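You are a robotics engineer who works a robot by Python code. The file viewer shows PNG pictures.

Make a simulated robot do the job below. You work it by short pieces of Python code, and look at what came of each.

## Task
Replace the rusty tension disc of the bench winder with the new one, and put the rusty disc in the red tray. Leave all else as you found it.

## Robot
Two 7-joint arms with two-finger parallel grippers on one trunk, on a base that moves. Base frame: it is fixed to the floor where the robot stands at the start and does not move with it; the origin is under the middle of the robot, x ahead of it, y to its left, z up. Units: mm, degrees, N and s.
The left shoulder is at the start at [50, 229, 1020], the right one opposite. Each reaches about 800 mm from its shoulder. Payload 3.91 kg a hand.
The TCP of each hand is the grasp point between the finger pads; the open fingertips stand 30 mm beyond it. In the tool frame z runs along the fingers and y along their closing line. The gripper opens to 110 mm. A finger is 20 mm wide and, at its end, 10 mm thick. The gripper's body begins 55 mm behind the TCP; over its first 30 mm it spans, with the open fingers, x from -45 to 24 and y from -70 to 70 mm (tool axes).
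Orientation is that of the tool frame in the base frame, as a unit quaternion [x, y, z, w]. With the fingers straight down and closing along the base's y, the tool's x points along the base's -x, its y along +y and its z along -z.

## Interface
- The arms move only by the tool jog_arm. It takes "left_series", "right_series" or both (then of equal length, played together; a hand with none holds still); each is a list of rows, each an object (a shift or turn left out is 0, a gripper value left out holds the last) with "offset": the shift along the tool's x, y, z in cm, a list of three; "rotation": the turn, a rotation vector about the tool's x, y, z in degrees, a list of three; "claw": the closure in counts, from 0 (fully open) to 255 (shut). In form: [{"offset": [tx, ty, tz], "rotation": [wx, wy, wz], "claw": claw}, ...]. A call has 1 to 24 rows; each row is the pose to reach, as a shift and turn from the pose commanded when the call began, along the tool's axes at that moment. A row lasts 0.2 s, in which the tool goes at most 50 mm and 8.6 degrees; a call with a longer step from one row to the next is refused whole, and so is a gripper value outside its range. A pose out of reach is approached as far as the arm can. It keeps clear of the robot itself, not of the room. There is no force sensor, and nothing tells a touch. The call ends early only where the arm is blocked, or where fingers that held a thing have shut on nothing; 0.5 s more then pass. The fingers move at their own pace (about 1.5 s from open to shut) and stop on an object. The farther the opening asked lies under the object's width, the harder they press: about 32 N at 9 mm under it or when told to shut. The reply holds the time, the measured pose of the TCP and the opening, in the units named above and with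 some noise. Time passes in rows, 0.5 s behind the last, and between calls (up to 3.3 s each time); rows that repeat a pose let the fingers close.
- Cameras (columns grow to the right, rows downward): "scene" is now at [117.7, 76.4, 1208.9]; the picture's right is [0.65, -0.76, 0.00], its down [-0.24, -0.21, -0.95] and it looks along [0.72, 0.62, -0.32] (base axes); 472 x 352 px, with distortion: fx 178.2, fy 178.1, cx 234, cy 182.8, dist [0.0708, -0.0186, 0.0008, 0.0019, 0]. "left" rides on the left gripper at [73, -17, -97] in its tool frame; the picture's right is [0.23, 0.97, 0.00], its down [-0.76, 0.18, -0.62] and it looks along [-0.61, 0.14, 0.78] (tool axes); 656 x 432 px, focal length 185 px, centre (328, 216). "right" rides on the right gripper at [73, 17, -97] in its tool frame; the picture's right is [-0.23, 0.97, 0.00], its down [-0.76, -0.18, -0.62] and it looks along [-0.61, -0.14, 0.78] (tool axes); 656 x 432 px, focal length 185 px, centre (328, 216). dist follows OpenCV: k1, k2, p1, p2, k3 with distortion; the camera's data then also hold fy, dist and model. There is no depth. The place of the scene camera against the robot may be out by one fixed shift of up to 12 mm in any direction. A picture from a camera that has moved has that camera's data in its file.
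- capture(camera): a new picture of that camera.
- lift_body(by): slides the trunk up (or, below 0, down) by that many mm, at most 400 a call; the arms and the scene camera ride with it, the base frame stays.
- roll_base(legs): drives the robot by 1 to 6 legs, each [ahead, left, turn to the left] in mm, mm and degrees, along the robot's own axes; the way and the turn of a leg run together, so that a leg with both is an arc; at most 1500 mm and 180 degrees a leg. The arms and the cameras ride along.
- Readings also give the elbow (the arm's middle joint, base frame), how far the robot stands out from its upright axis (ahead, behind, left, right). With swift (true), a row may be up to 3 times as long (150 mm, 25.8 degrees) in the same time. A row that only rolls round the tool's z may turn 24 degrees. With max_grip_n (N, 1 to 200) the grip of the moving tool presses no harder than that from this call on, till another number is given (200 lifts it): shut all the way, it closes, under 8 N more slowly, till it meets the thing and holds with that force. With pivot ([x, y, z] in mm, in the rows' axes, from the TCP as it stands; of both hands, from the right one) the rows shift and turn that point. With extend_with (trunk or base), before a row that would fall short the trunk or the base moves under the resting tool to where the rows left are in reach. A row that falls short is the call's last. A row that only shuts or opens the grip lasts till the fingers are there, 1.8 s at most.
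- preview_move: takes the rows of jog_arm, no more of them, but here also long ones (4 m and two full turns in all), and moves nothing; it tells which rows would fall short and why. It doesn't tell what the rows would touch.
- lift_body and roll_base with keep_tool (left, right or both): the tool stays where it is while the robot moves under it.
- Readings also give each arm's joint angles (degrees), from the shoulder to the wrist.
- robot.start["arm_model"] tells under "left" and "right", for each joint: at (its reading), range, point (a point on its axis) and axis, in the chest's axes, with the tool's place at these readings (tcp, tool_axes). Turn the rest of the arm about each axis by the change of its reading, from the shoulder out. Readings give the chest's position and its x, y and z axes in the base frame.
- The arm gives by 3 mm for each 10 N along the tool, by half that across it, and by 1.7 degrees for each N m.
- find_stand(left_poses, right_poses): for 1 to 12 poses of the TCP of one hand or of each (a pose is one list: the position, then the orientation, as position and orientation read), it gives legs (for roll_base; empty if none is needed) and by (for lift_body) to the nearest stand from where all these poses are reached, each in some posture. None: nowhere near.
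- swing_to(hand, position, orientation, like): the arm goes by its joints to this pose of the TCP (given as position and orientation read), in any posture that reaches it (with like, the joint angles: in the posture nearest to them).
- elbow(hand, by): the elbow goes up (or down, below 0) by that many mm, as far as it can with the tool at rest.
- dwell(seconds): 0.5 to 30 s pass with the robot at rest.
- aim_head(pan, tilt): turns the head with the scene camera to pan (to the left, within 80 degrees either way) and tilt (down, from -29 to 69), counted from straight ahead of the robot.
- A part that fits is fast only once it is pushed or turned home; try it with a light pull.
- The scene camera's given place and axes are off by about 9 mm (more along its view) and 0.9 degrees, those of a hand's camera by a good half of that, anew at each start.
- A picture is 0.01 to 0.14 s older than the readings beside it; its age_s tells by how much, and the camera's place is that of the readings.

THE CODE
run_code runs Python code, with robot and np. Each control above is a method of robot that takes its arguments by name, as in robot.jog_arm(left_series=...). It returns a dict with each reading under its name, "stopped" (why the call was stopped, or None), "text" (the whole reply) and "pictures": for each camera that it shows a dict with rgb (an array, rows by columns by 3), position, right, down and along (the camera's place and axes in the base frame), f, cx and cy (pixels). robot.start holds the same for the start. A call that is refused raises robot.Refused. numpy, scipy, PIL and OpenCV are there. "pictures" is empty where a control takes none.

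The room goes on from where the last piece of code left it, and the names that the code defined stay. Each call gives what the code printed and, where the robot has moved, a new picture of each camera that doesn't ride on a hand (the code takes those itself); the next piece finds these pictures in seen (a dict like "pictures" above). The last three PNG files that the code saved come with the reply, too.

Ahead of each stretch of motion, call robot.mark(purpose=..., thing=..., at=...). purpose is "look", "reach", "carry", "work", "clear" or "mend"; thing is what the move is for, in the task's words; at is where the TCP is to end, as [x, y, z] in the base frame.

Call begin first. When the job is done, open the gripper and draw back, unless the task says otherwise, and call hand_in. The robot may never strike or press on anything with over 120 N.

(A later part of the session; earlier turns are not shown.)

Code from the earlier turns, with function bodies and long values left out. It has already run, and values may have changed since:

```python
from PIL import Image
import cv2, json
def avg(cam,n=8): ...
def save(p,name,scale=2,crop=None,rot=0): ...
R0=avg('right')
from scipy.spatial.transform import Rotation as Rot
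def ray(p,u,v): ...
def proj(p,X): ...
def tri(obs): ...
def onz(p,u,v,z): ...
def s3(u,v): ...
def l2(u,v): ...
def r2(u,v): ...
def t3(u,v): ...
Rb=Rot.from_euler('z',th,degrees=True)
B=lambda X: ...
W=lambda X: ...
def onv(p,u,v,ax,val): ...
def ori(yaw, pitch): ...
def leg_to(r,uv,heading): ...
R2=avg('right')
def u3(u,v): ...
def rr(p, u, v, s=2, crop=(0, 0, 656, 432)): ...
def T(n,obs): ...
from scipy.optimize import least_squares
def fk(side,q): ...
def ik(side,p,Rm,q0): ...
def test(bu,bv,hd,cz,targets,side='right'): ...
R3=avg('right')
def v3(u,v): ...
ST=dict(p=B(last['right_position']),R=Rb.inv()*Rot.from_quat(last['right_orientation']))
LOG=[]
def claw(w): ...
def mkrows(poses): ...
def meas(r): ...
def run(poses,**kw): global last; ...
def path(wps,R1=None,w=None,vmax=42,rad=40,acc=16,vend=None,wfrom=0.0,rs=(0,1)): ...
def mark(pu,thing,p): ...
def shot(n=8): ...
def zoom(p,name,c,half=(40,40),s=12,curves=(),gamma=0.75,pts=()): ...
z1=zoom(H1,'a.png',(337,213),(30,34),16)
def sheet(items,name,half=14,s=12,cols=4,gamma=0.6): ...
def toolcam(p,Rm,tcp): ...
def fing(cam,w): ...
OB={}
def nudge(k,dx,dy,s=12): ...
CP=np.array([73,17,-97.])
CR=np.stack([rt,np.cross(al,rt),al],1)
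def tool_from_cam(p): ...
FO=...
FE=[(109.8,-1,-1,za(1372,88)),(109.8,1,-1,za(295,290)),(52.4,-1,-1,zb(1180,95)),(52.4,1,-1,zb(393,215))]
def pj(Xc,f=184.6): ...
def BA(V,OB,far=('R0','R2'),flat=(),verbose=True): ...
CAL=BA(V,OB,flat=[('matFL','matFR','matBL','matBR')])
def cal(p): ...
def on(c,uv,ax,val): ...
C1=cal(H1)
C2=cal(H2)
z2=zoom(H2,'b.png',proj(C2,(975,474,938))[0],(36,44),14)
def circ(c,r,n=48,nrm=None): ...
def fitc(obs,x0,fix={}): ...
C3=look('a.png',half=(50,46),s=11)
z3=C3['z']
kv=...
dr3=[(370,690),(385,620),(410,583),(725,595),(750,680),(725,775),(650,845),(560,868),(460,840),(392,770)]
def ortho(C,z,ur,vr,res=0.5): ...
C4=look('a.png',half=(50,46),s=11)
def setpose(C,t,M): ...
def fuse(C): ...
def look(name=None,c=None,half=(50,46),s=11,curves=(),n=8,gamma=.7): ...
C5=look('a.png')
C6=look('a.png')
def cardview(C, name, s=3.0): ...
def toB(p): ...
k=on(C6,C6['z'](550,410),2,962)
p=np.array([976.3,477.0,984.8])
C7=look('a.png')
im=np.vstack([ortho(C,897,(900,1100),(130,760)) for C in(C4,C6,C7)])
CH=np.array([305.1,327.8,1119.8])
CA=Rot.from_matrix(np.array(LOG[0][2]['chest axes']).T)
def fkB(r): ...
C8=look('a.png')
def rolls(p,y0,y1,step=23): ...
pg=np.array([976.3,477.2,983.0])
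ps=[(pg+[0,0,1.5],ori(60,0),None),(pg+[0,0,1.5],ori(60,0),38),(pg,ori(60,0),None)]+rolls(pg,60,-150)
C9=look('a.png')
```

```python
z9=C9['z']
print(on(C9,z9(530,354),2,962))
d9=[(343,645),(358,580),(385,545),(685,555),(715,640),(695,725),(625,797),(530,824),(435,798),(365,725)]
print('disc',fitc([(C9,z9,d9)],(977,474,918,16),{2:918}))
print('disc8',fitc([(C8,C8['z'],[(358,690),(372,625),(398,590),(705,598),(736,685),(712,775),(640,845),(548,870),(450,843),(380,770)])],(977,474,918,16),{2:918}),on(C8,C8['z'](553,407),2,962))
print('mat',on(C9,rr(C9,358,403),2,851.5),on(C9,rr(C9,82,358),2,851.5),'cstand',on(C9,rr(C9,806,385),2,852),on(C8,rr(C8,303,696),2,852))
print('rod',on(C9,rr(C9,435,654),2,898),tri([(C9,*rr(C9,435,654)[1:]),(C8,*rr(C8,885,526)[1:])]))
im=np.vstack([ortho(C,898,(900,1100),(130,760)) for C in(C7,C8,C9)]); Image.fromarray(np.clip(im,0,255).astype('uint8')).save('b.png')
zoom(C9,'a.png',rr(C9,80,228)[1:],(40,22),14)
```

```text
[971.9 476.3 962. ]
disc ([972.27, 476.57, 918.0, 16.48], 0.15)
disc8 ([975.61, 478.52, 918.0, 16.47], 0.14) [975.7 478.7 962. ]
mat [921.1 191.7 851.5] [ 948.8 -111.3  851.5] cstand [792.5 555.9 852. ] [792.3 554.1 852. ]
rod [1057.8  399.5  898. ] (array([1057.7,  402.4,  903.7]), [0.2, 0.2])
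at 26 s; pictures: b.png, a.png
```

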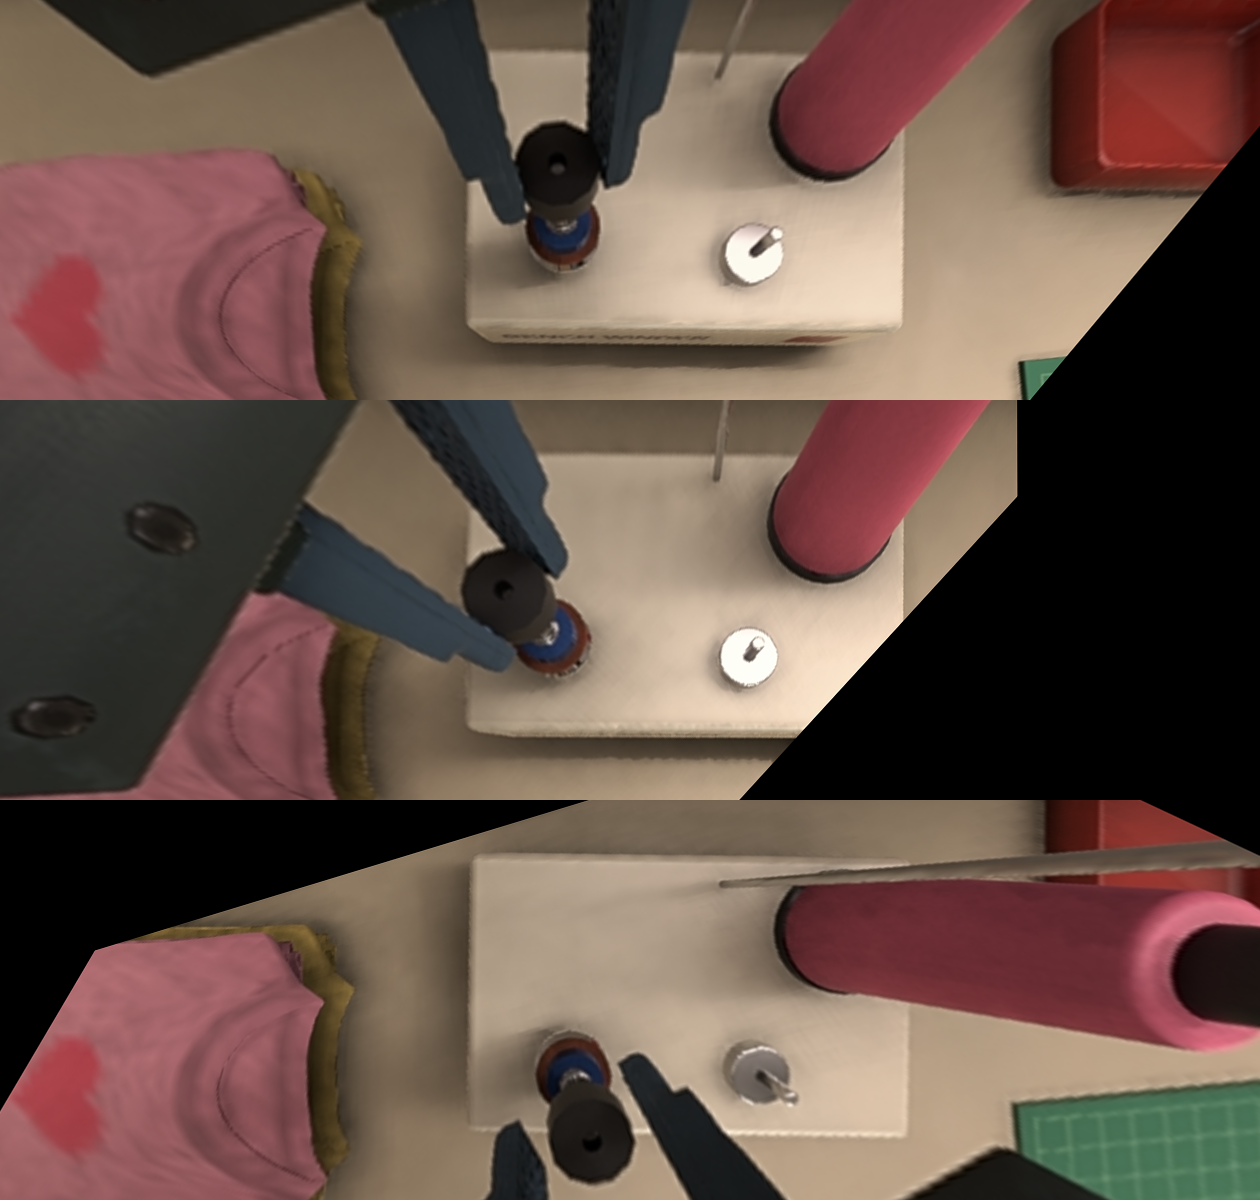

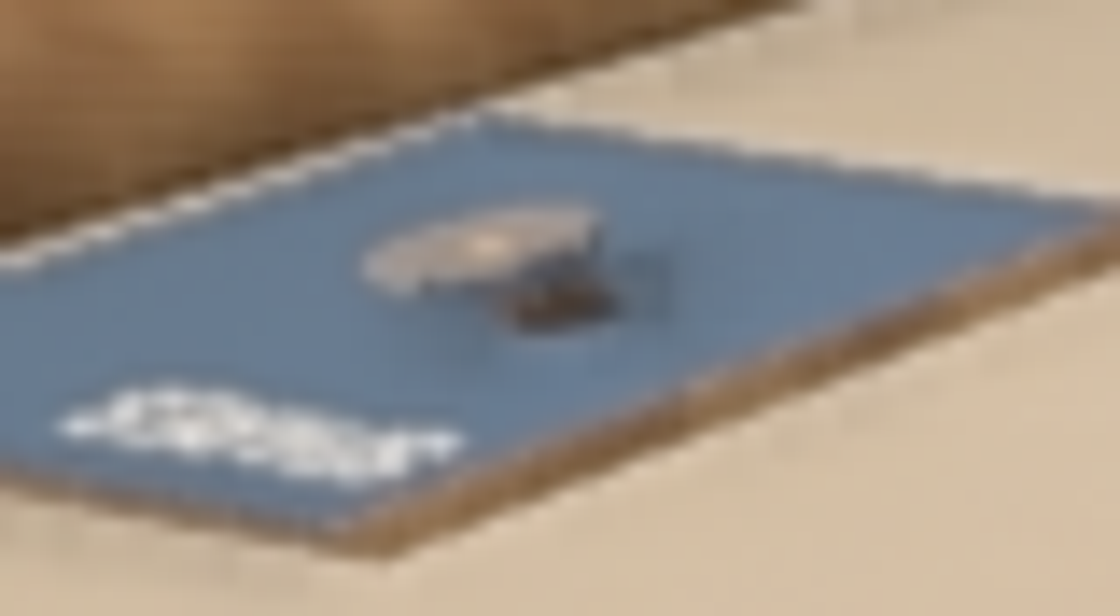

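```python
def gray(a): return np.log(np.asarray(a,'f4')@np.array([.2,.6,.2],'f4')+12)
def patch(C,X,h,res):
    return ortho(C,X[2],(X[0]-h-res/2,X[0]+h),(X[1]-h-res/2,X[1]+h),res)
def match(Ca,Cb,X,h=12,sr=7,res=.5):
    a=gray(np.clip(patch(Ca,X,h,res),0,255)); b=gray(np.clip(patch(Cb,X,h+sr,res),0,255))
    a=cv2.GaussianBlur(a,(0,0),1.5); b=cv2.GaussianBlur(b,(0,0),1.5)
    m=cv2.matchTemplate(b,a,cv2.TM_CCOEFF_NORMED); i,j=np.unravel_index(m.argmax(),m.shape)
    if not(0<i<m.shape[0]-1 and 0<j<m.shape[1]-1): return None,0
    di=.5*(m[i-1,j]-m[i+1,j])/(m[i-1,j]-2*m[i,j]+m[i+1,j]); dj=.5*(m[i,j-1]-m[i,j+1])/(m[i,j-1]-2*m[i,j]+m[i,j+1])
    return np.array([X[0]+sr-(i+di)*res,X[1]+sr-(j+dj)*res,X[2]]),m[i,j]
im=np.vstack([ortho(C,872,(780,1060),(540,900),.7) for C in(C1,C7,C9)]); im2=np.vstack([ortho(C,851.5,(720,1000),(-140,220),.7) for C in(C1,C3,C9)])
Image.fromarray(np.clip(np.hstack([im,im2])*1.3,0,255).astype('uint8')).save('a.png')
CS=dict(C1=C1,C2=C2,C3=C3,C4=C4,C6=C6,C7=C7,C8=C8,C9=C9)
its=[]
for k in ('C2','C3','C4','C6','C7','C8','C9'):
    o=np.array([975.3,474.9]) if k in('C2','C3','C4') else np.array([974.1,477.0])
    its.append((k+' pin',CS[k],*proj(CS[k],(o[0]-6,o[1]-87,922))[0]))
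for k in ('C7','C8','C9'): its.append((k+' rod',CS[k],*proj(CS[k],(1057.7,402.4,903.7))[0]))
for k in ('C8','C9'): its.append((k+' cst',CS[k],*proj(CS[k],(792,555.5,852))[0]))
for k in ('C2','C3','C6','C7','C9'): its.append((k+' matBL',CS[k],*proj(CS[k],(922.6,192.6,851.4))[0]))
its.append(('C9 matBR',C9,*proj(C9,(952.7,-106.7,851.5))[0]))
sheet(its,'b.png',half=11,s=12,cols=6,gamma=.9)
```

```text
at 26 s; pictures: a.png, b.png
```

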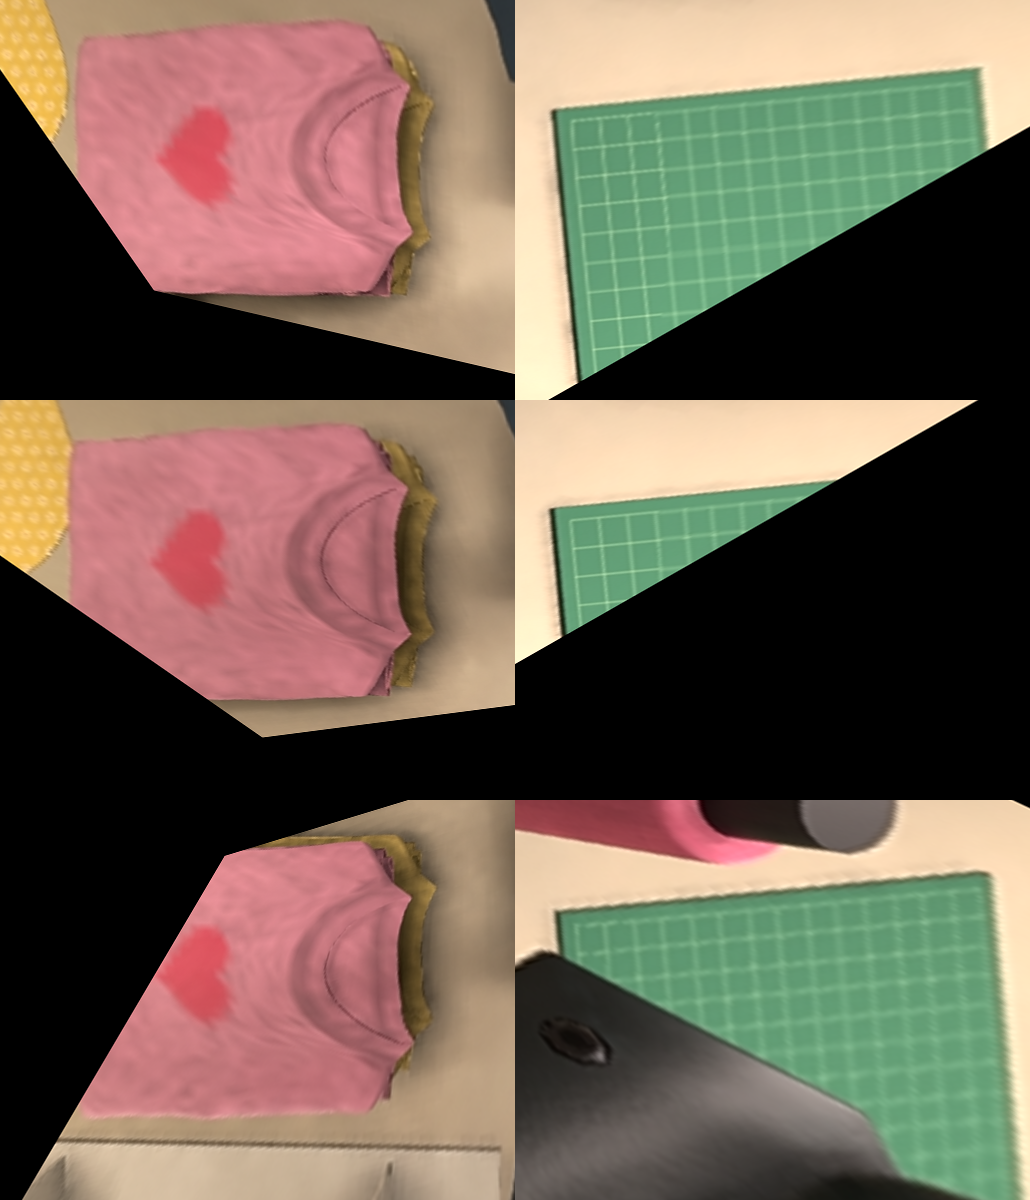

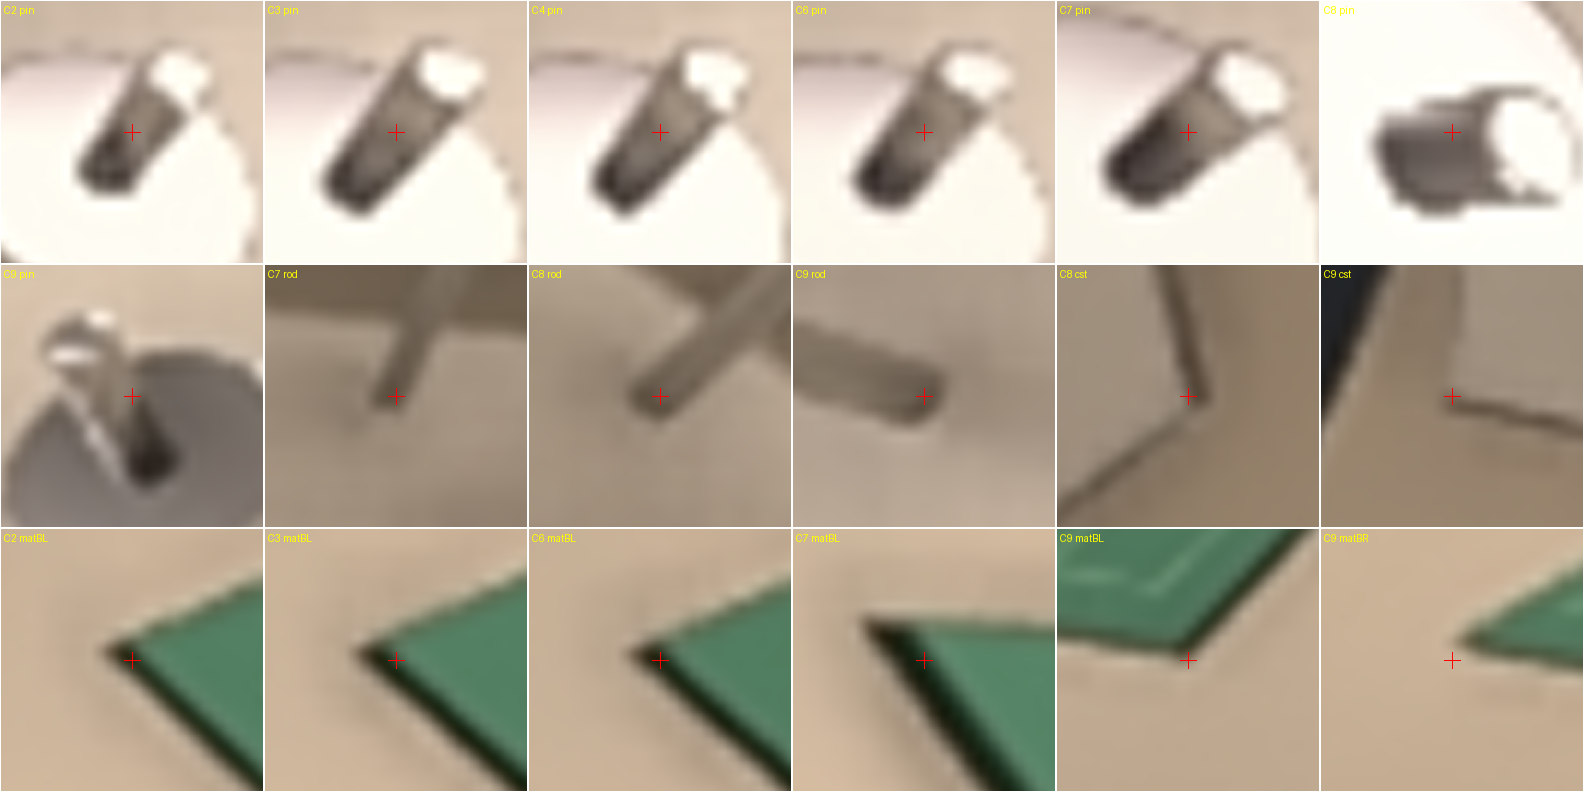

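```python
OB2={(('C1' if a=='H1' else a),b):v for (a,b),v in OB.items() if b!='wFR'}
picks={'C2 pin':(180,76,'pinA'),'C3 pin':(450,74,'pinA'),'C4 pin':(716,74,'pinA'),'C6 pin':(976,77,'pinB'),'C7 pin':(1249,85,'pinB'),'C8 pin':(1532,146,'pinB'),'C9 pin':(82,340,'pinB'),'C7 rod':(388,398,'rodB'),'C8 rod':(654,399,'rodB'),'C9 rod':(916,397,'rodB'),'C8 cst':(1192,407,'cstand'),'C9 cst':(1446,396,'cstand'),'C2 matBL':(130,641,'matBL'),'C3 matBL':(385,644,'matBL'),'C6 matBL':(656,644,'matBL'),'C7 matBL':(910,624,'matBL'),'C9 matBL':(1180,644,'matBL'),'C9 matBR':(1448,636,'matBR')}
for i,(lb,C,u,v) in enumerate(its):
    x,y,n=picks[lb]; OB2[lb.split()[0],n]=[u-(x-(i%6)*264-132)/12,v-(y-(i//6)*264-132)/12]
discp=dict(C1=(z1,[(280,680),(300,605),(345,550),(620,545),(665,600),(679,660),(655,740),(580,803),(480,828),(380,808),(310,755)]),C2=(z2,[(270,710),(290,620),(685,620),(710,710),(685,810),(610,880),(490,918),(370,885),(295,805)]),C3=(z3,dr3),C6=(C6['z'],[(360,690),(375,620),(400,585),(705,595),(735,680),(710,775),(640,842),(548,868),(450,840),(382,770)]),C8=(C8['z'],[(358,690),(372,625),(398,590),(705,598),(736,685),(712,775),(640,845),(548,870),(450,843),(380,770)]),C9=(z9,d9))
for k,(z,L) in discp.items():
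    c=fitc([(CS[k],z,L)],(977,474,918,16),{2:918})[0]; OB2[k,'discA' if k<'C5' else 'discB']=list(proj(CS[k],c[:3])[0])
for k,z,uv in [('C1',z1,(451,309)),('C2',z2,(490,414)),('C3',z3,(570,402)),('C4',C4['z'],(553,400)),('C6',C6['z'],(550,410)),('C7',C7['z'],(553,408)),('C8',C8['z'],(553,407)),('C9',z9,(530,355))]:
    OB2[k,'holeA' if k<'C5' else 'holeB']=list(z(*uv)[1:])
def visible(C,X,m=14):
    u,v=proj(C,X)[0]
    if not(m<u<656-m and m<v<432-m): return False
    ur,vr=(655.5-u)*2,(431.5-v)*2
    if 280<ur<1030 and vr<395-(ur-385)*.15+2*m: return False
    if ur<=280 and vr<(ur-80)*1.4: return False
    if 480<ur<860 and vr<530: return False
    return True
feats={'_cl1':(1000,622,878),'_cl2':(896,618,878),'_heart':(950,760,876)}
for i,(a,b) in enumerate([(912,178),(914,158),(892,176),(918,118)]): feats['_m%d'%i]=(a,b,851.5)
for n,X in feats.items():
    X=np.array(X,float)
    for k,C in CS.items():
        if not visible(C,X,25 if n=='_heart' else 14): continue
        Y,sc=match(C2,C,X,h=38 if n=='_heart' else 16)
        if Y is not None and sc>.85: OB2[k,n]=list(proj(C,Y)[0])
        print(n,k,round(float(sc),2),None if Y is None else (Y-X)[:2],end='; ')
    print()
def prior(C):
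    if 'r' not in C: return tool_from_cam(C)
    D=fuse(dict(C)); return D['tcp'],D['R']
def BA2(V,OB,far=('R0','R2'),flat=(),X0d={}):
    cnt={}
    for a,b in OB: cnt[b]=cnt.get(b,0)+1
    OB={k:v for k,v in OB.items() if cnt[k[1]]>1}
    vs=list(V); names=sorted({b for a,b in OB}); T0={k:prior(V[k]) for k in vs}
    cams={k:setpose(dict(cx=327.5,cy=215.5),*T0[k]) for k in vs}
    X0=[X0d[n] if n in X0d else tri([(cams[a],*OB[a,b]) for a,b in OB if b==n])[0] for n in names]
    keys=list(OB); vi=np.array([vs.index(a) for a,b in keys]); ni=np.array([names.index(b) for a,b in keys]); uv=np.array([OB[k] for k in keys])
    sg=np.array([[2.5,2.5,1.5,.002,.002,.004] if k in far else [.7,.7,.7,.0015,.0015,.0025] for k in vs])
    Tp=np.array([T0[k][0] for k in vs]); TR=Rot.concatenate([T0[k][1] for k in vs])
    def un(x): return x[:3],x[3:6],x[6:10],x[10:10+6*len(vs)].reshape(-1,6),x[10+6*len(vs):].reshape(-1,3)
    def f(x):
        dp,dr,ex,dv,X=un(x); cp=CP+dp; cr=Rot.from_rotvec(dr).as_matrix()@CR; F=184.6+ex[2]; out=[]
        Xt=(Rot.from_rotvec(dv[:,3:])*TR)[vi].inv().apply(X[ni]-(Tp+dv[:,:3])[vi])
        out.append(((pj((Xt-cp)@cr,F)-uv)/.3).ravel())
        for w,sy,sx,o in FO: out.append((pj((np.array([sx*(10+ex[0]),sy*(w/2+ex[3]),30+ex[1]])-cp)@cr,F)[0]-o[1:])/.5)
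        for w,sy,sx,o in FE:
            a,b=pj((np.array([[sx*(10+ex[0]),sy*(w/2+ex[3]),z] for z in(30,-30)])-cp)@cr,F); d=(b-a)/np.linalg.norm(b-a); e=np.array(o[1:])-a
            out.append([(d[0]*e[1]-d[1]*e[0])/.8])
        out+=[dp/4,dr/.008,ex/[1,.5,.3,.4],(dv/sg).ravel()]
        for g in flat:
            z=X[[names.index(n) for n in g if n in names],2]; out.append((z-z.mean())/.3)
        return np.concatenate(out)
    s=least_squares(f,np.r_[np.zeros(10+6*len(vs)),np.ravel(X0)],x_scale='jac',loss='soft_l1',f_scale=2)
    dp,dr,ex,dv,X=un(s.x); sd=np.sqrt(np.diag(np.linalg.inv(s.jac.T@s.jac)))
    print('dp',np.round(dp,2).tolist(),'+-',sd[:3],'dr deg',np.round(np.degrees(dr),2).tolist(),np.round(np.degrees(sd[3:6]),2).tolist(),'ex',np.round(ex,2).tolist(),'rms px',.3*np.sqrt(np.mean(s.fun[:2*len(keys)]**2)))
    print('finger res',.5*s.fun[2*len(keys):2*len(keys)+2*len(FO)+len(FE)])
    rs=.3*s.fun[:2*len(keys)].reshape(-1,2); print([(k,r_) for k,r_ in zip(keys,rs) if np.linalg.norm(r_)>.7])
    for k,d in zip(vs,dv): print(k,d[:3],np.round(np.degrees(d[3:]),2).tolist(),T0[k][0]+d[:3])
    for n,x in zip(names,X): print(n,x,end='; ')
    return dict(cp=CP+dp,cr=Rot.from_rotvec(dr).as_matrix()@CR,f=184.6+ex[2],ex=ex,X=dict(zip(names,X)),T={k:(T0[k][0]+d[:3],Rot.from_rotvec(d[3:])*T0[k][1]) for k,d in zip(vs,dv)})
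VV=dict(R0=R0,R2=R2,R3=R3,**CS)
CAL2=BA2(VV,OB2,flat=[('matFL','matFR','matBL','matBR','_m0','_m1','_m2','_m3')],X0d={k:np.array(v,float) for k,v in feats.items()})
```

```text
_cl1 C1 0.81 [-0.7  1.3]; _cl1 C2 1.0 [-0.  0.]; _cl1 C3 0.97 [-0.6  0.4]; _cl1 C4 0.97 [-0.2  0.5]; _cl1 C6 0.97 [-0.1  0.5]; _cl1 C7 0.94 [-0.4  1. ]; _cl1 C9 0.86 [-2.6  0.4]; 
_cl2 C1 0.47 [-0.5  0.4]; _cl2 C2 1.0 [ 0.  -0.1]; _cl2 C6 0.87 [5.6 1.6]; _cl2 C7 0.4 [-0.4  0.7]; _cl2 C8 0.39 [-2.3 -0. ]; _cl2 C9 0.4 [-3.1  0.2]; 
_heart C1 0.0 None; _heart C2 1.0 [ 0.1 -0. ]; _heart C7 0.0 None; _heart C9 0.0 None; 
_m0 C1 0.97 [-1.  -0.2]; _m0 C2 0.99 [ 0.  -0.1]; _m0 C3 0.98 [0.2 1.3]; _m0 C4 0.99 [-0.3  0.4]; _m0 C6 0.98 [-0.3  0.2]; 
_m1 C1 0.97 [-0.8  0.9]; _m1 C2 0.99 [0. 0.]; _m1 C3 0.99 [0.  1.3]; _m1 C4 0.99 [-0.4  0.2]; _m1 C6 0.99 [-0.4  0.3]; 
_m2 C1 0.98 [-0.4 -0. ]; _m2 C2 0.99 [ 0.2 -0.1]; _m2 C3 0.99 [-0.3  1.1]; _m2 C4 0.99 [-0.2  0.4]; _m2 C6 0.99 [-0.6  0.1]; 
_m3 C1 0.97 [-0.8  0.9]; _m3 C2 1.0 [0. 0.]; _m3 C3 0.99 [0.1 1.5]; _m3 C4 0.99 [-0.4  0.3]; _m3 C6 0.99 [-0.4  0.3]; 
dp [3.54, 3.71, -1.84] +- [0.6 0.3 0.9] dr deg [-0.57, 0.25, -0.09] [0.06, 0.11, 0.12] ex [-0.72, 0.03, -0.06, 0.87] rms px 0.36845764091671424
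finger res [-0.  -0.2  0.1  0.2  0.5 -0.1  0.3  0.3 -0.3  0.1  0.   0.2  0.2 -0.1 -0.3 -0.3 -0.3 -0.1]
[(('C2', '_cl1'), array([ 0.1, -0.9])), (('C6', '_cl1'), array([-0. ,  0.8])), (('C2', '_cl2'), array([0.4, 4.1])), (('C6', '_cl2'), array([-0.4, -1.3]))]
R0 [ 0.3 -0.5  0.1] [-0.02, -0.04, 0.16] [ 444.3  -96.2 1091.8]
R2 [-0.5  1.6  0.3] [0.04, -0.01, -0.01] [ 552.3  251.5 1192.5]
R3 [ 0.1 -0.2 -0.2] [-0.06, -0.0, 0.05] [ 704.6  547.4 1192. ]
C1 [0.1 0.2 0.2] [-0.01, -0.02, 0.01] [ 914.5  472.6 1020.8]
C2 [0.2 0.6 0.1] [0.0, -0.03, -0.15] [ 974.2  473.2 1003.8]
C3 [0.1 0.2 0.4] [-0.04, 0.02, -0.08] [978.9 475.7 982.3]
C4 [ 0.1 -0.   0.1] [0.02, 0.03, -0.01] [978.1 474.8 982.8]
C6 [-0.6 -0.2 -0.1] [0.04, 0.05, 0.15] [976.3 476.8 984.4]
C7 [-0.6 -0.4  0.1] [0.03, -0.02, -0.09] [976.3 477.6 984.6]
C8 [ 0.  -0.2 -0. ] [0.01, -0.01, -0.16] [975.5 478.5 984.5]
C9 [ 0.3 -0.  -0.6] [0.03, -0.01, 0.23] [976.1 478.8 983.3]
_cl1 [998.5 621.4 880.6]; _cl2 [899.2 632.3 856.2]; _m0 [910.8 177.9 852.5]; _m1 [912.7 158.1 852.6]; _m2 [890.7 176.  852.6]; _m3 [916.6 117.9 852.6]; cbob [621.6 622.9 891.9]; ccone [642.4 597.3 928.8]; cknob [623.9 678.9 894.5]; cstand [791.8 554.9 851.9]; discA [977.1 474.6 920.2]; discB [974.6 477.1 921.2]; holeA [976.2 474.9 964.3]; holeB [974.5 477.1 964.7]; matBL [923.  191.3 852.5]; matBR [ 952.5 -108.4  852.6]; matFL [625.6 161.6 852.6]; matFR [ 655.2 -134.7  852.6]; pinA [969.3 386.3 930.8]; pinB [968.5 387.  928.3]; rod [1066.4  396.3  895.9]; rodB [1059.1  401.2  901.4]; switch [935.1 335.5 876.2];
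at 26 s; pictures: none, as the robot has not moved
```

```python
OB2={k:v for k,v in OB2.items() if k[1] not in('_cl2','rod','_heart')}
FO+=[(37.7,1,1,z3(302,633)),(37.7,-1,1,z3(840,522)),(37.7,-1,-1,z3(765,318)),(37.7,1,1,z9(299,633)),(37.7,-1,1,z9(843,522)),(26.9,1,1,C4['z'](374,620)),(26.9,-1,1,C4['z'](772,535))]
CAL2=BA2(VV,OB2,flat=[('matFL','matFR','matBL','matBR','_m0','_m1','_m2','_m3')],X0d={k:np.array(v,float) for k,v in feats.items()})
CAL1=CAL; CAL=CAL2
for k,C in CS.items(): setpose(C,*CAL['T'][k])
zt=CAL['X']['holeB'][2]
print('\nknob r',fitc([(C3,z3,kv)],(977,474,962,13),{2:zt}))
kv9=[(490,203),(580,205),(665,250),(716,325),(720,410),(670,485),(575,525),(470,522),(385,475),(338,395),(345,310),(405,242)]
print(fitc([(C9,z9,kv9)],(977,474,962,13),{2:zt}))
```

```text
dp [3.89, 3.59, -2.32] +- [0.5 0.3 0.8] dr deg [-0.56, 0.21, -0.15] [0.06, 0.1, 0.12] ex [-0.67, 0.04, -0.04, 1.06] rms px 0.12109002572081036
finger res [ 0.1 -0.3  0.3  0.2  0.6 -0.2  0.4  0.2  0.  -0.   0.1  0.1  0.2 -0.2 -0.1 -0.1 -0.3  0.2  0.1  0.1 -0.4 -0.1  0.   0.2 -0.4  0.2  0.   0.1 -0.3
 -0.2 -0.3  0.1]
[]
R0 [ 0.6 -0.7  0.1] [-0.02, -0.03, 0.13] [ 444.6  -96.4 1091.8]
R2 [-0.3  1.4  0.2] [0.04, -0.01, -0.05] [ 552.4  251.4 1192.5]
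R3 [ 0.1 -0.3 -0.1] [-0.06, -0.01, 0.02] [ 704.6  547.4 1192.1]
C1 [0.2 0.2 0.2] [-0.01, -0.02, -0.01] [ 914.6  472.5 1020.8]
C2 [-0.3  0.4  0.1] [0.03, 0.02, -0.01] [ 973.7  473.  1003.8]
C3 [-0.1 -0.   0.3] [-0.02, -0.01, -0.04] [978.7 475.5 982.2]
C4 [-0.1 -0.2  0.1] [0.03, 0.01, 0.02] [977.9 474.6 982.8]
C6 [-0.1  0.1 -0.1] [0.01, 0.01, 0.03] [976.7 477.1 984.4]
C7 [-0.4 -0.2  0.1] [0.0, 0.01, -0.1] [976.5 477.8 984.6]
C8 [0.2 0.1 0. ] [0.01, -0.01, -0.17] [975.6 478.7 984.6]
C9 [ 0.4 -0.1 -0.7] [0.02, -0.0, 0.2] [976.1 478.8 983.2]
_cl1 [998.4 621.8 880.4]; _m0 [910.9 177.8 853. ]; _m1 [912.8 158.  853.1]; _m2 [890.8 175.9 853.1]; _m3 [916.8 117.9 853.1]; cbob [621.6 622.8 892.3]; ccone [642.3 597.2 929.2]; cknob [623.9 678.8 894.9]; cstand [791.9 554.9 852.4]; discA [975.3 474.7 923.2]; discB [974.8 477.2 921.7]; holeA [974.4 475.1 967. ]; holeB [974.8 477.3 965.1]; matBL [923.2 191.3 853. ]; matBR [ 952.9 -108.6  853.2]; matFL [625.6 161.4 853.1]; matFR [ 655.5 -134.8  853.1]; pinA [968.9 386.1 931.4]; pinB [968.7 387.  928.7]; rodB [1059.3  401.3  901.9]; switch [935.1 335.4 876.8]; 
knob r ([975.86, 474.57, 965.12, 13.5], 0.18)
([974.83, 477.07, 965.12, 13.83], 0.19)
at 26 s; pictures: none, as the robot has not moved
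```

```python
def mkrows(poses):
    rows=[]; prev=np.zeros(3)
    for p,R,w in poses:
        rv=(ST['R'].inv()*R).as_rotvec(degrees=True); n=np.linalg.norm(rv)
        if n>1e-6:
            alt=rv/n*(n-360)
            if np.linalg.norm(alt-prev)<np.linalg.norm(rv-prev): rv=alt
        prev=rv
        d=dict(offset=[float(a) for a in ST['R'].inv().apply(np.array(p,float)-ST['p'])/10],rotation=[float(a) for a in rv])
        if w is not None: d['claw']=int(claw(w))
        rows.append(d)
    return rows
def go(ps,**kw):
    t=robot.preview_move(right_series=mkrows(ps))['text']
    if 'every row is in reach' not in t: raise RuntimeError(t)
    return run(ps,**kw)
pg=np.array([975.0,476.0,982.8])
go([(pg,ori(-150,0),None),(pg,ori(-150,0),0)])
C10=look('a.png')
pu=pg+[0,0,3.5]
go([(pu,ori(-150,0),None)]+rolls(pu,-150,60,20))
C11=look('b.png'); save(C11,'c.png',2,rot=180)
```

```text
t 27.1 stop None cmd [975.  476.  982.8] meas [975.7 476.3 983.3] rot err [0.23, 0.03, -0.07] w 27.1 q [104.4, 20.6, -110.8, 52.8, -69.8, 85.9, 40.0] chest z 1120.4
tcp [975.41, 476.92, 983.61] cmd-tcp [-0.4 -0.9 -0.8] rot [0.17, -0.0, -0.04] cam-fk [-0.3 -0.5 -0.1]
t 30.1 stop None cmd [975.  476.  986.3] meas [974.8 477.5 984.4] rot err [-0.07, -0.15, 0.2] w 27.0 q [99.6, 21.7, -99.4, 52.9, -79.5, 90.8, -168.8] chest z 1120.9
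tcp [974.14, 477.39, 984.68] cmd-tcp [ 0.9 -1.4  1.6] rot [-0.1, -0.08, 0.28] cam-fk [-0.8  0.4  1.9]
at 30 s; pictures: scene, a.png, b.png, c.png
```

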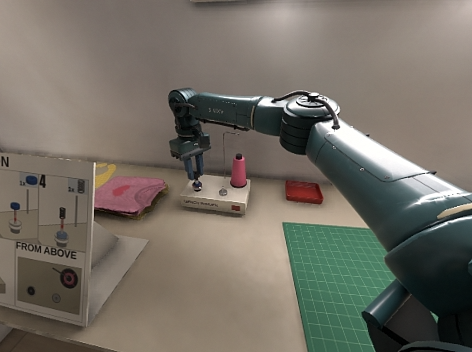

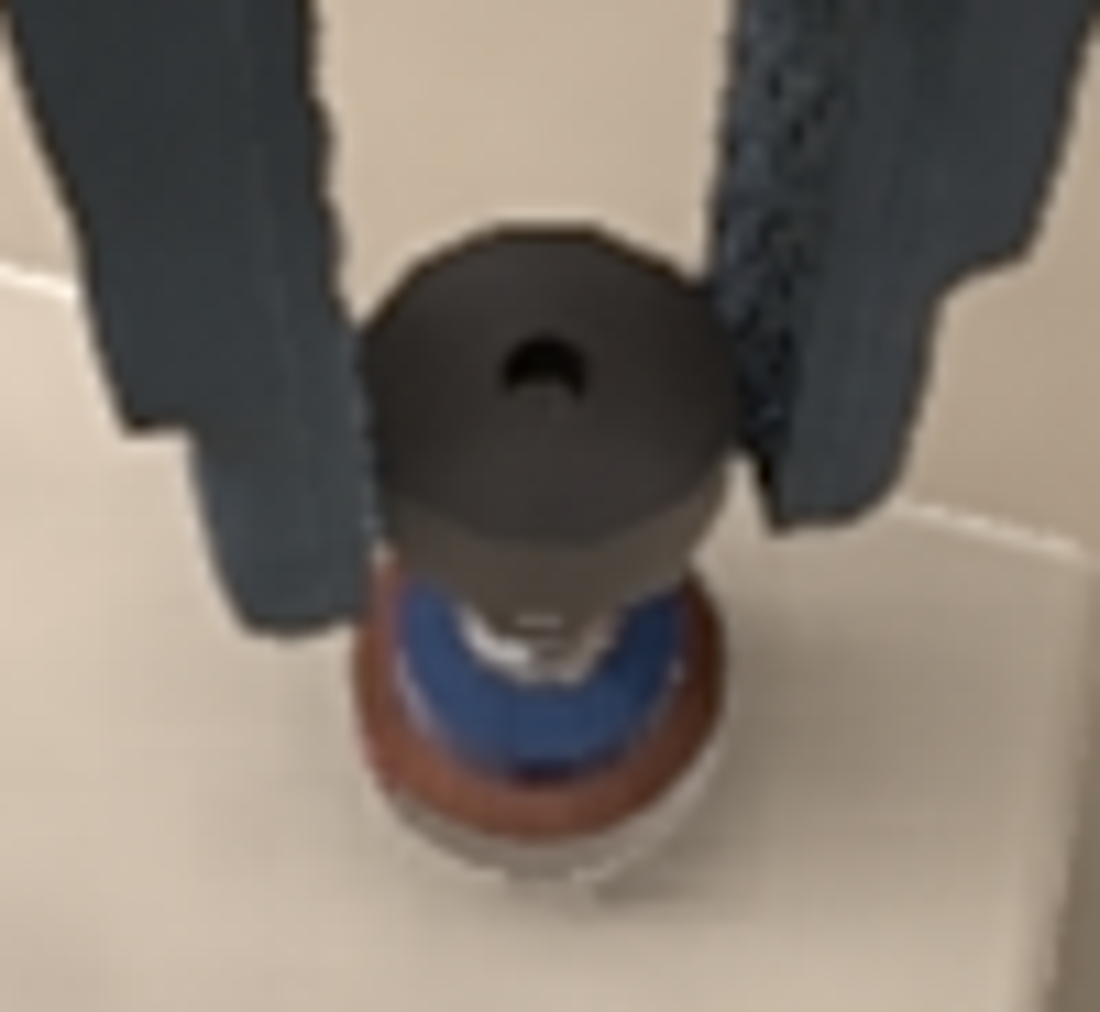

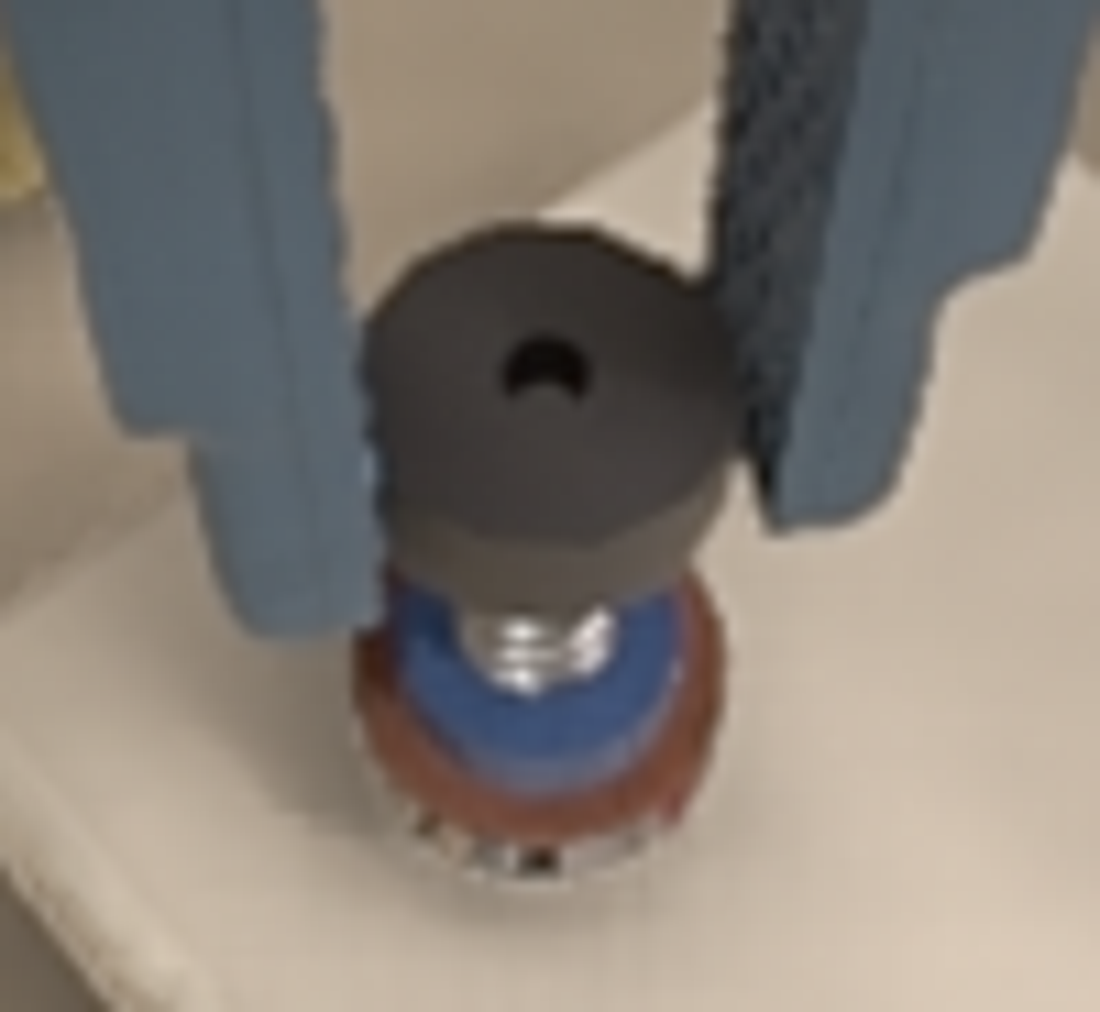

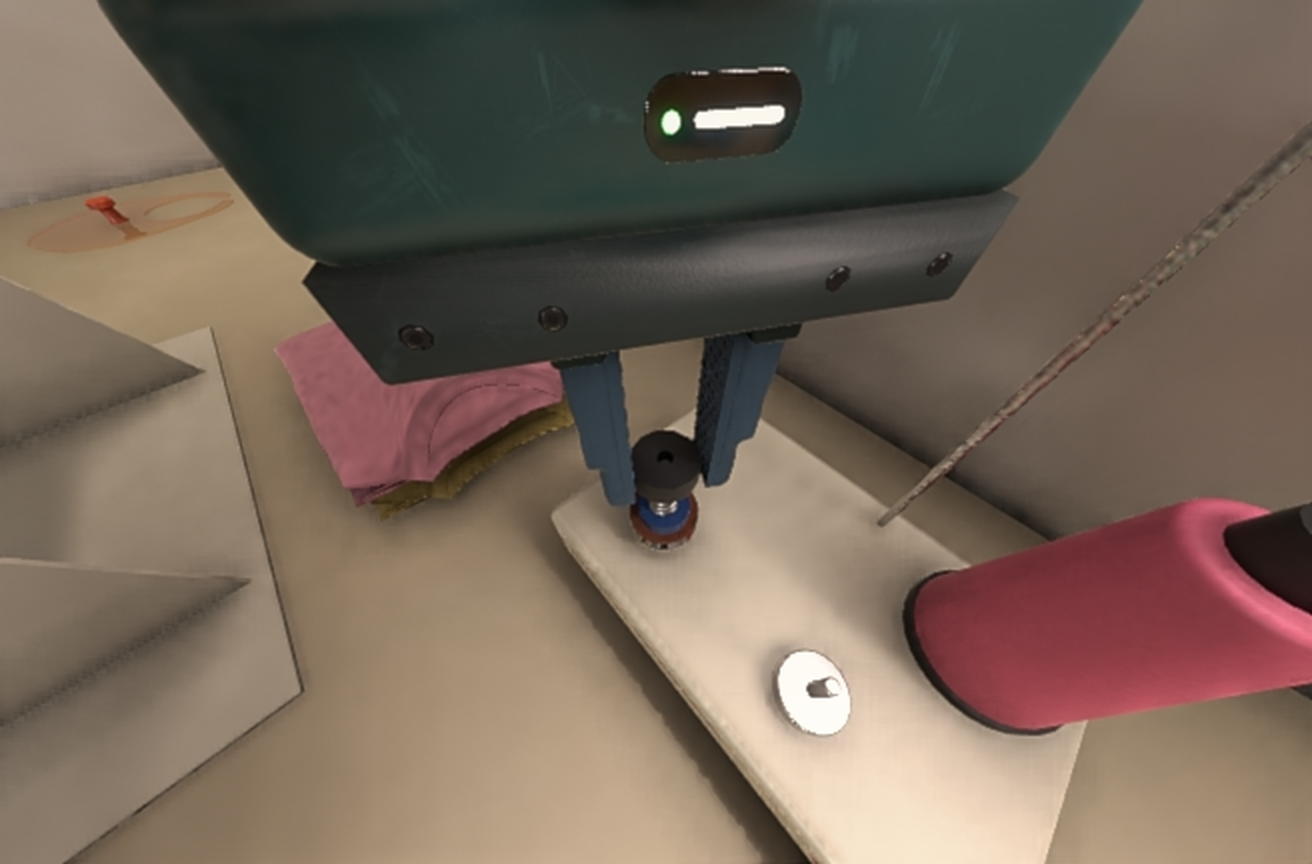

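```python
def edgefit(C,c,r,angs,sign=None,span=1.6,fixr=None,it=3,chan=None,show=False,nrm=None):
    """refine a horizontal circle at height c[2] from radial colour edges"""
    c=np.array(c,float); a=np.radians(np.array(angs,float)); img=np.asarray(C['rgb'],'f4')
    e=np.stack([np.cos(a),np.sin(a),0*a],1)
    if nrm is not None: e=nrm.apply(e)
    for k in range(it):
        ts=np.arange(-span,span+1e-6,.1); Q=c+e[:,None]*(r+ts)[None,:,None]
        uv=proj(C,Q.reshape(-1,3)).reshape(len(a),len(ts),2).astype('f4')
        from scipy.ndimage import map_coordinates,gaussian_filter1d
        pr=np.stack([map_coordinates(img[...,j],[uv[...,1],uv[...,0]],order=3) for j in range(3)],-1)
        g=gaussian_filter1d(pr,3,axis=1,order=1,mode='nearest')
        g=np.linalg.norm(g,axis=2) if chan is None else g@np.array(chan,float)
        rr_=r+ts[g.argmax(1)]; Pp=(c+e*rr_[:,None])
        if fixr: s=least_squares(lambda x:np.linalg.norm(Pp-np.r_[x,c[2]],axis=1)-fixr,c[:2],loss='soft_l1',f_scale=.2); c[:2]=s.x; r=fixr
        else: s=least_squares(lambda x:np.linalg.norm(Pp-np.r_[x[:2],c[2]],axis=1)-x[2],np.r_[c[:2],r],loss='soft_l1',f_scale=.2); c[:2]=s.x[:2]; r=s.x[2]
    return np.round(np.r_[c,r,np.median(np.abs(s.fun))],2)
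def az(C,c): d=C['position']-np.array(c); return np.degrees(np.arctan2(d[1],d[0]))
def knobrise(C,c0,zk=965.1):
    a0=az(C,np.r_[c0,0]); 
    d=edgefit(C,np.r_[c0,921.7],16.3,a0+np.arange(-105,106,5),chan=[0,1,0],span=2.2)
    h0=on(C,C['hole'],2,zk)
    k=edgefit(C,h0,13.4,a0+np.arange(125,236,3),chan=[0,1,0],span=2.2,fixr=13.4)
    o=C['position']; ray_=k[:3]-o; e=np.r_[d[:2]-o[:2],0]; L=np.linalg.norm(e); e/=L
    return d.tolist(),k.tolist(),round(float((o+ray_*L/(ray_@e))[2]),2)
for C,z,uv in [(C3,z3,(570,402)),(C4,C4['z'],(553,400)),(C6,C6['z'],(550,410)),(C7,C7['z'],(553,408)),(C8,C8['z'],(553,407)),(C9,z9,(530,355)),(C10,C10['z'],(545,373)),(C11,C11['z'],(546,373))]:
    C['hole']=z(*uv); c0=on(C,C['hole'],2,965.3)[:2]; print(np.round(fkB(C['r'])[0],2).tolist(),knobrise(C,c0))
go([(pu+[0,0,3],ori(60,0),None)])
C12=look('a.png')
```

```text
[979.71, 475.55, 981.14] ([976.02, 474.62, 921.7, 16.32, 0.11], [976.11, 474.58, 965.1, 13.4, 0.1], 965.25)
[978.99, 474.32, 981.7] ([975.84, 474.56, 921.7, 16.33, 0.1], [976.02, 474.74, 965.1, 13.4, 0.1], 965.29)
[977.62, 476.43, 983.46] ([974.94, 477.12, 921.7, 16.34, 0.1], [975.14, 477.35, 965.1, 13.4, 0.1], 965.3)
[977.95, 477.91, 983.81] ([974.75, 477.29, 921.7, 16.4, 0.09], [974.97, 477.44, 965.1, 13.4, 0.09], 965.45)
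[976.06, 478.38, 984.34] ([974.36, 476.93, 921.7, 16.5, 0.28], [974.63, 477.59, 965.1, 13.4, 0.11], 966.1)
[976.98, 478.66, 983.09] ([974.96, 476.98, 921.7, 16.38, 0.11], [974.56, 476.9, 965.1, 13.4, 0.1], 965.68)
[976.14, 477.01, 983.14] ([975.38, 476.5, 921.7, 16.4, 0.12], [974.84, 476.53, 965.1, 13.4, 0.1], 965.86)
[975.01, 477.13, 983.53] ([973.89, 477.2, 921.7, 16.32, 0.33], [974.92, 478.81, 965.1, 13.4, 0.11], 967.84)
t 30.8 stop None cmd [975.  476.  989.3] meas [975.2 477.8 984.5] rot err [-0.11, -0.04, 0.04] w 27.0 q [99.7, 21.6, -99.4, 52.8, -79.5, 91.0, -168.7] chest z 1120.0
tcp [974.67, 477.35, 984.83] cmd-tcp [ 0.3 -1.4  4.5] rot [-0.21, -0.07, 0.15] cam-fk [ 1.4  0.  -0.8]
at 31 s; pictures: scene, a.png
```

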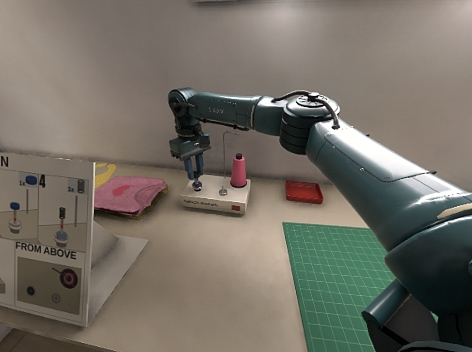

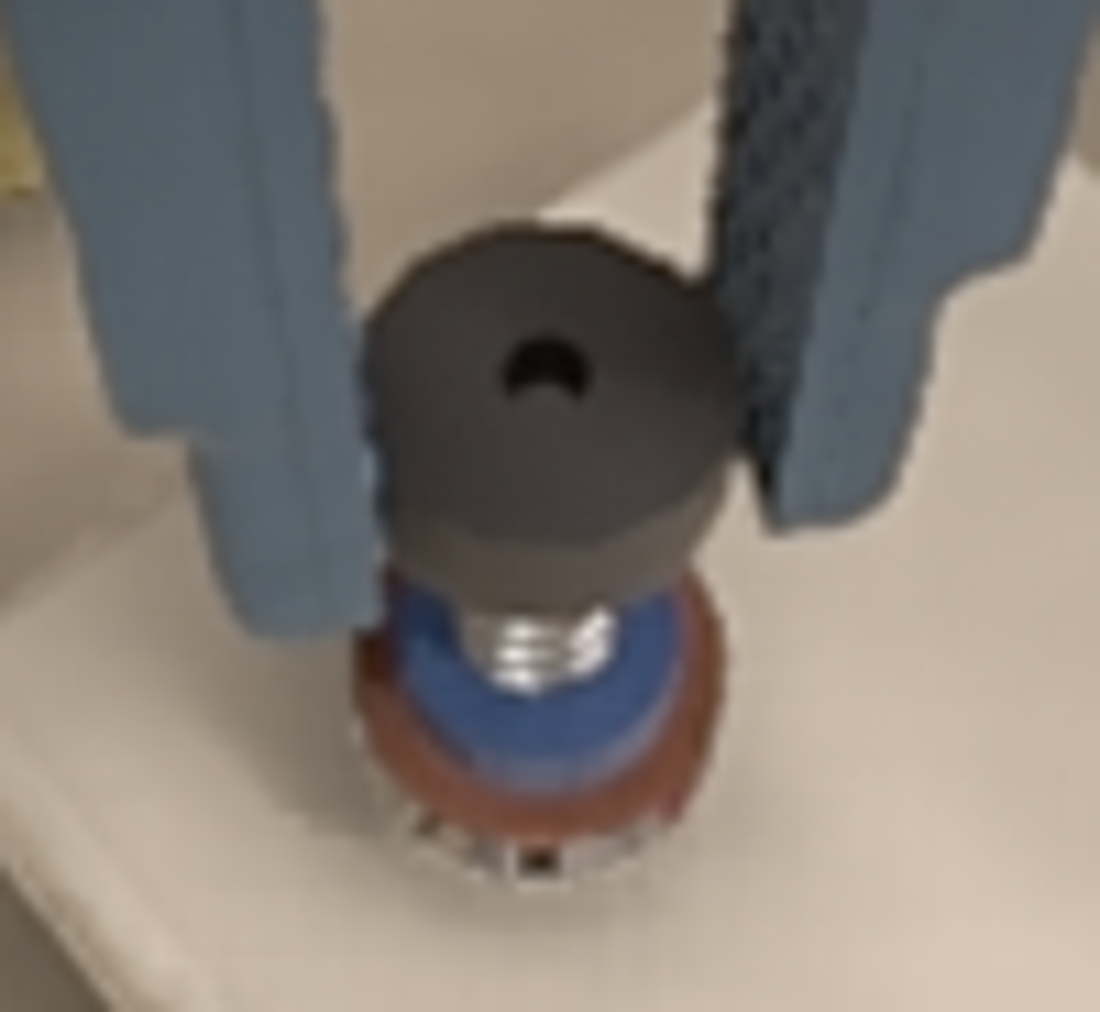

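```python
mark('work','the thumb nut of the bench winder',(974.8,477.2,988))
pr=np.array([975.0,476.3,985.0]); pg=np.array([974.8,476.0,987.0])
go([(pr,ori(60,0),None),(pr,ori(60,0),38),(pg,ori(60,0),None)]+rolls(pg,60,-150)+[(pg,ori(-150,0),None),(pg,ori(-150,0),0)])
C13=look('a.png')
pu=pg+[0,0,4.5]
go([(pu,ori(-150,0),None)]+rolls(pu,-150,60,20))
C14=look('b.png')
```

```text
t 34.7 stop None cmd [974.8 476.  987. ] meas [976.3 477.8 985.4] rot err [0.1, 0.13, 0.34] w 27.1 q [104.5, 20.3, -110.6, 52.0, -69.6, 86.6, 39.3] chest z 1119.1
tcp [975.64, 477.44, 986.34] cmd-tcp [-0.8 -1.4  0.7] rot [0.02, 0.23, 0.27] cam-fk [-1.2  0.4 -1.2]
t 37.7 stop None cmd [974.8 476.  991.5] meas [974.4 477.2 986.1] rot err [-0.04, 0.11, 0.36] w 27.0 q [100.3, 21.4, -100.1, 52.2, -78.4, 91.0, -169.4] chest z 1118.9
tcp [974.67, 477.91, 988.03] cmd-tcp [ 0.1 -1.9  3.5] rot [-0.06, 0.23, 0.37] cam-fk [ 0.   1.3 -1.1]
at 38 s; pictures: scene, a.png, b.png
```

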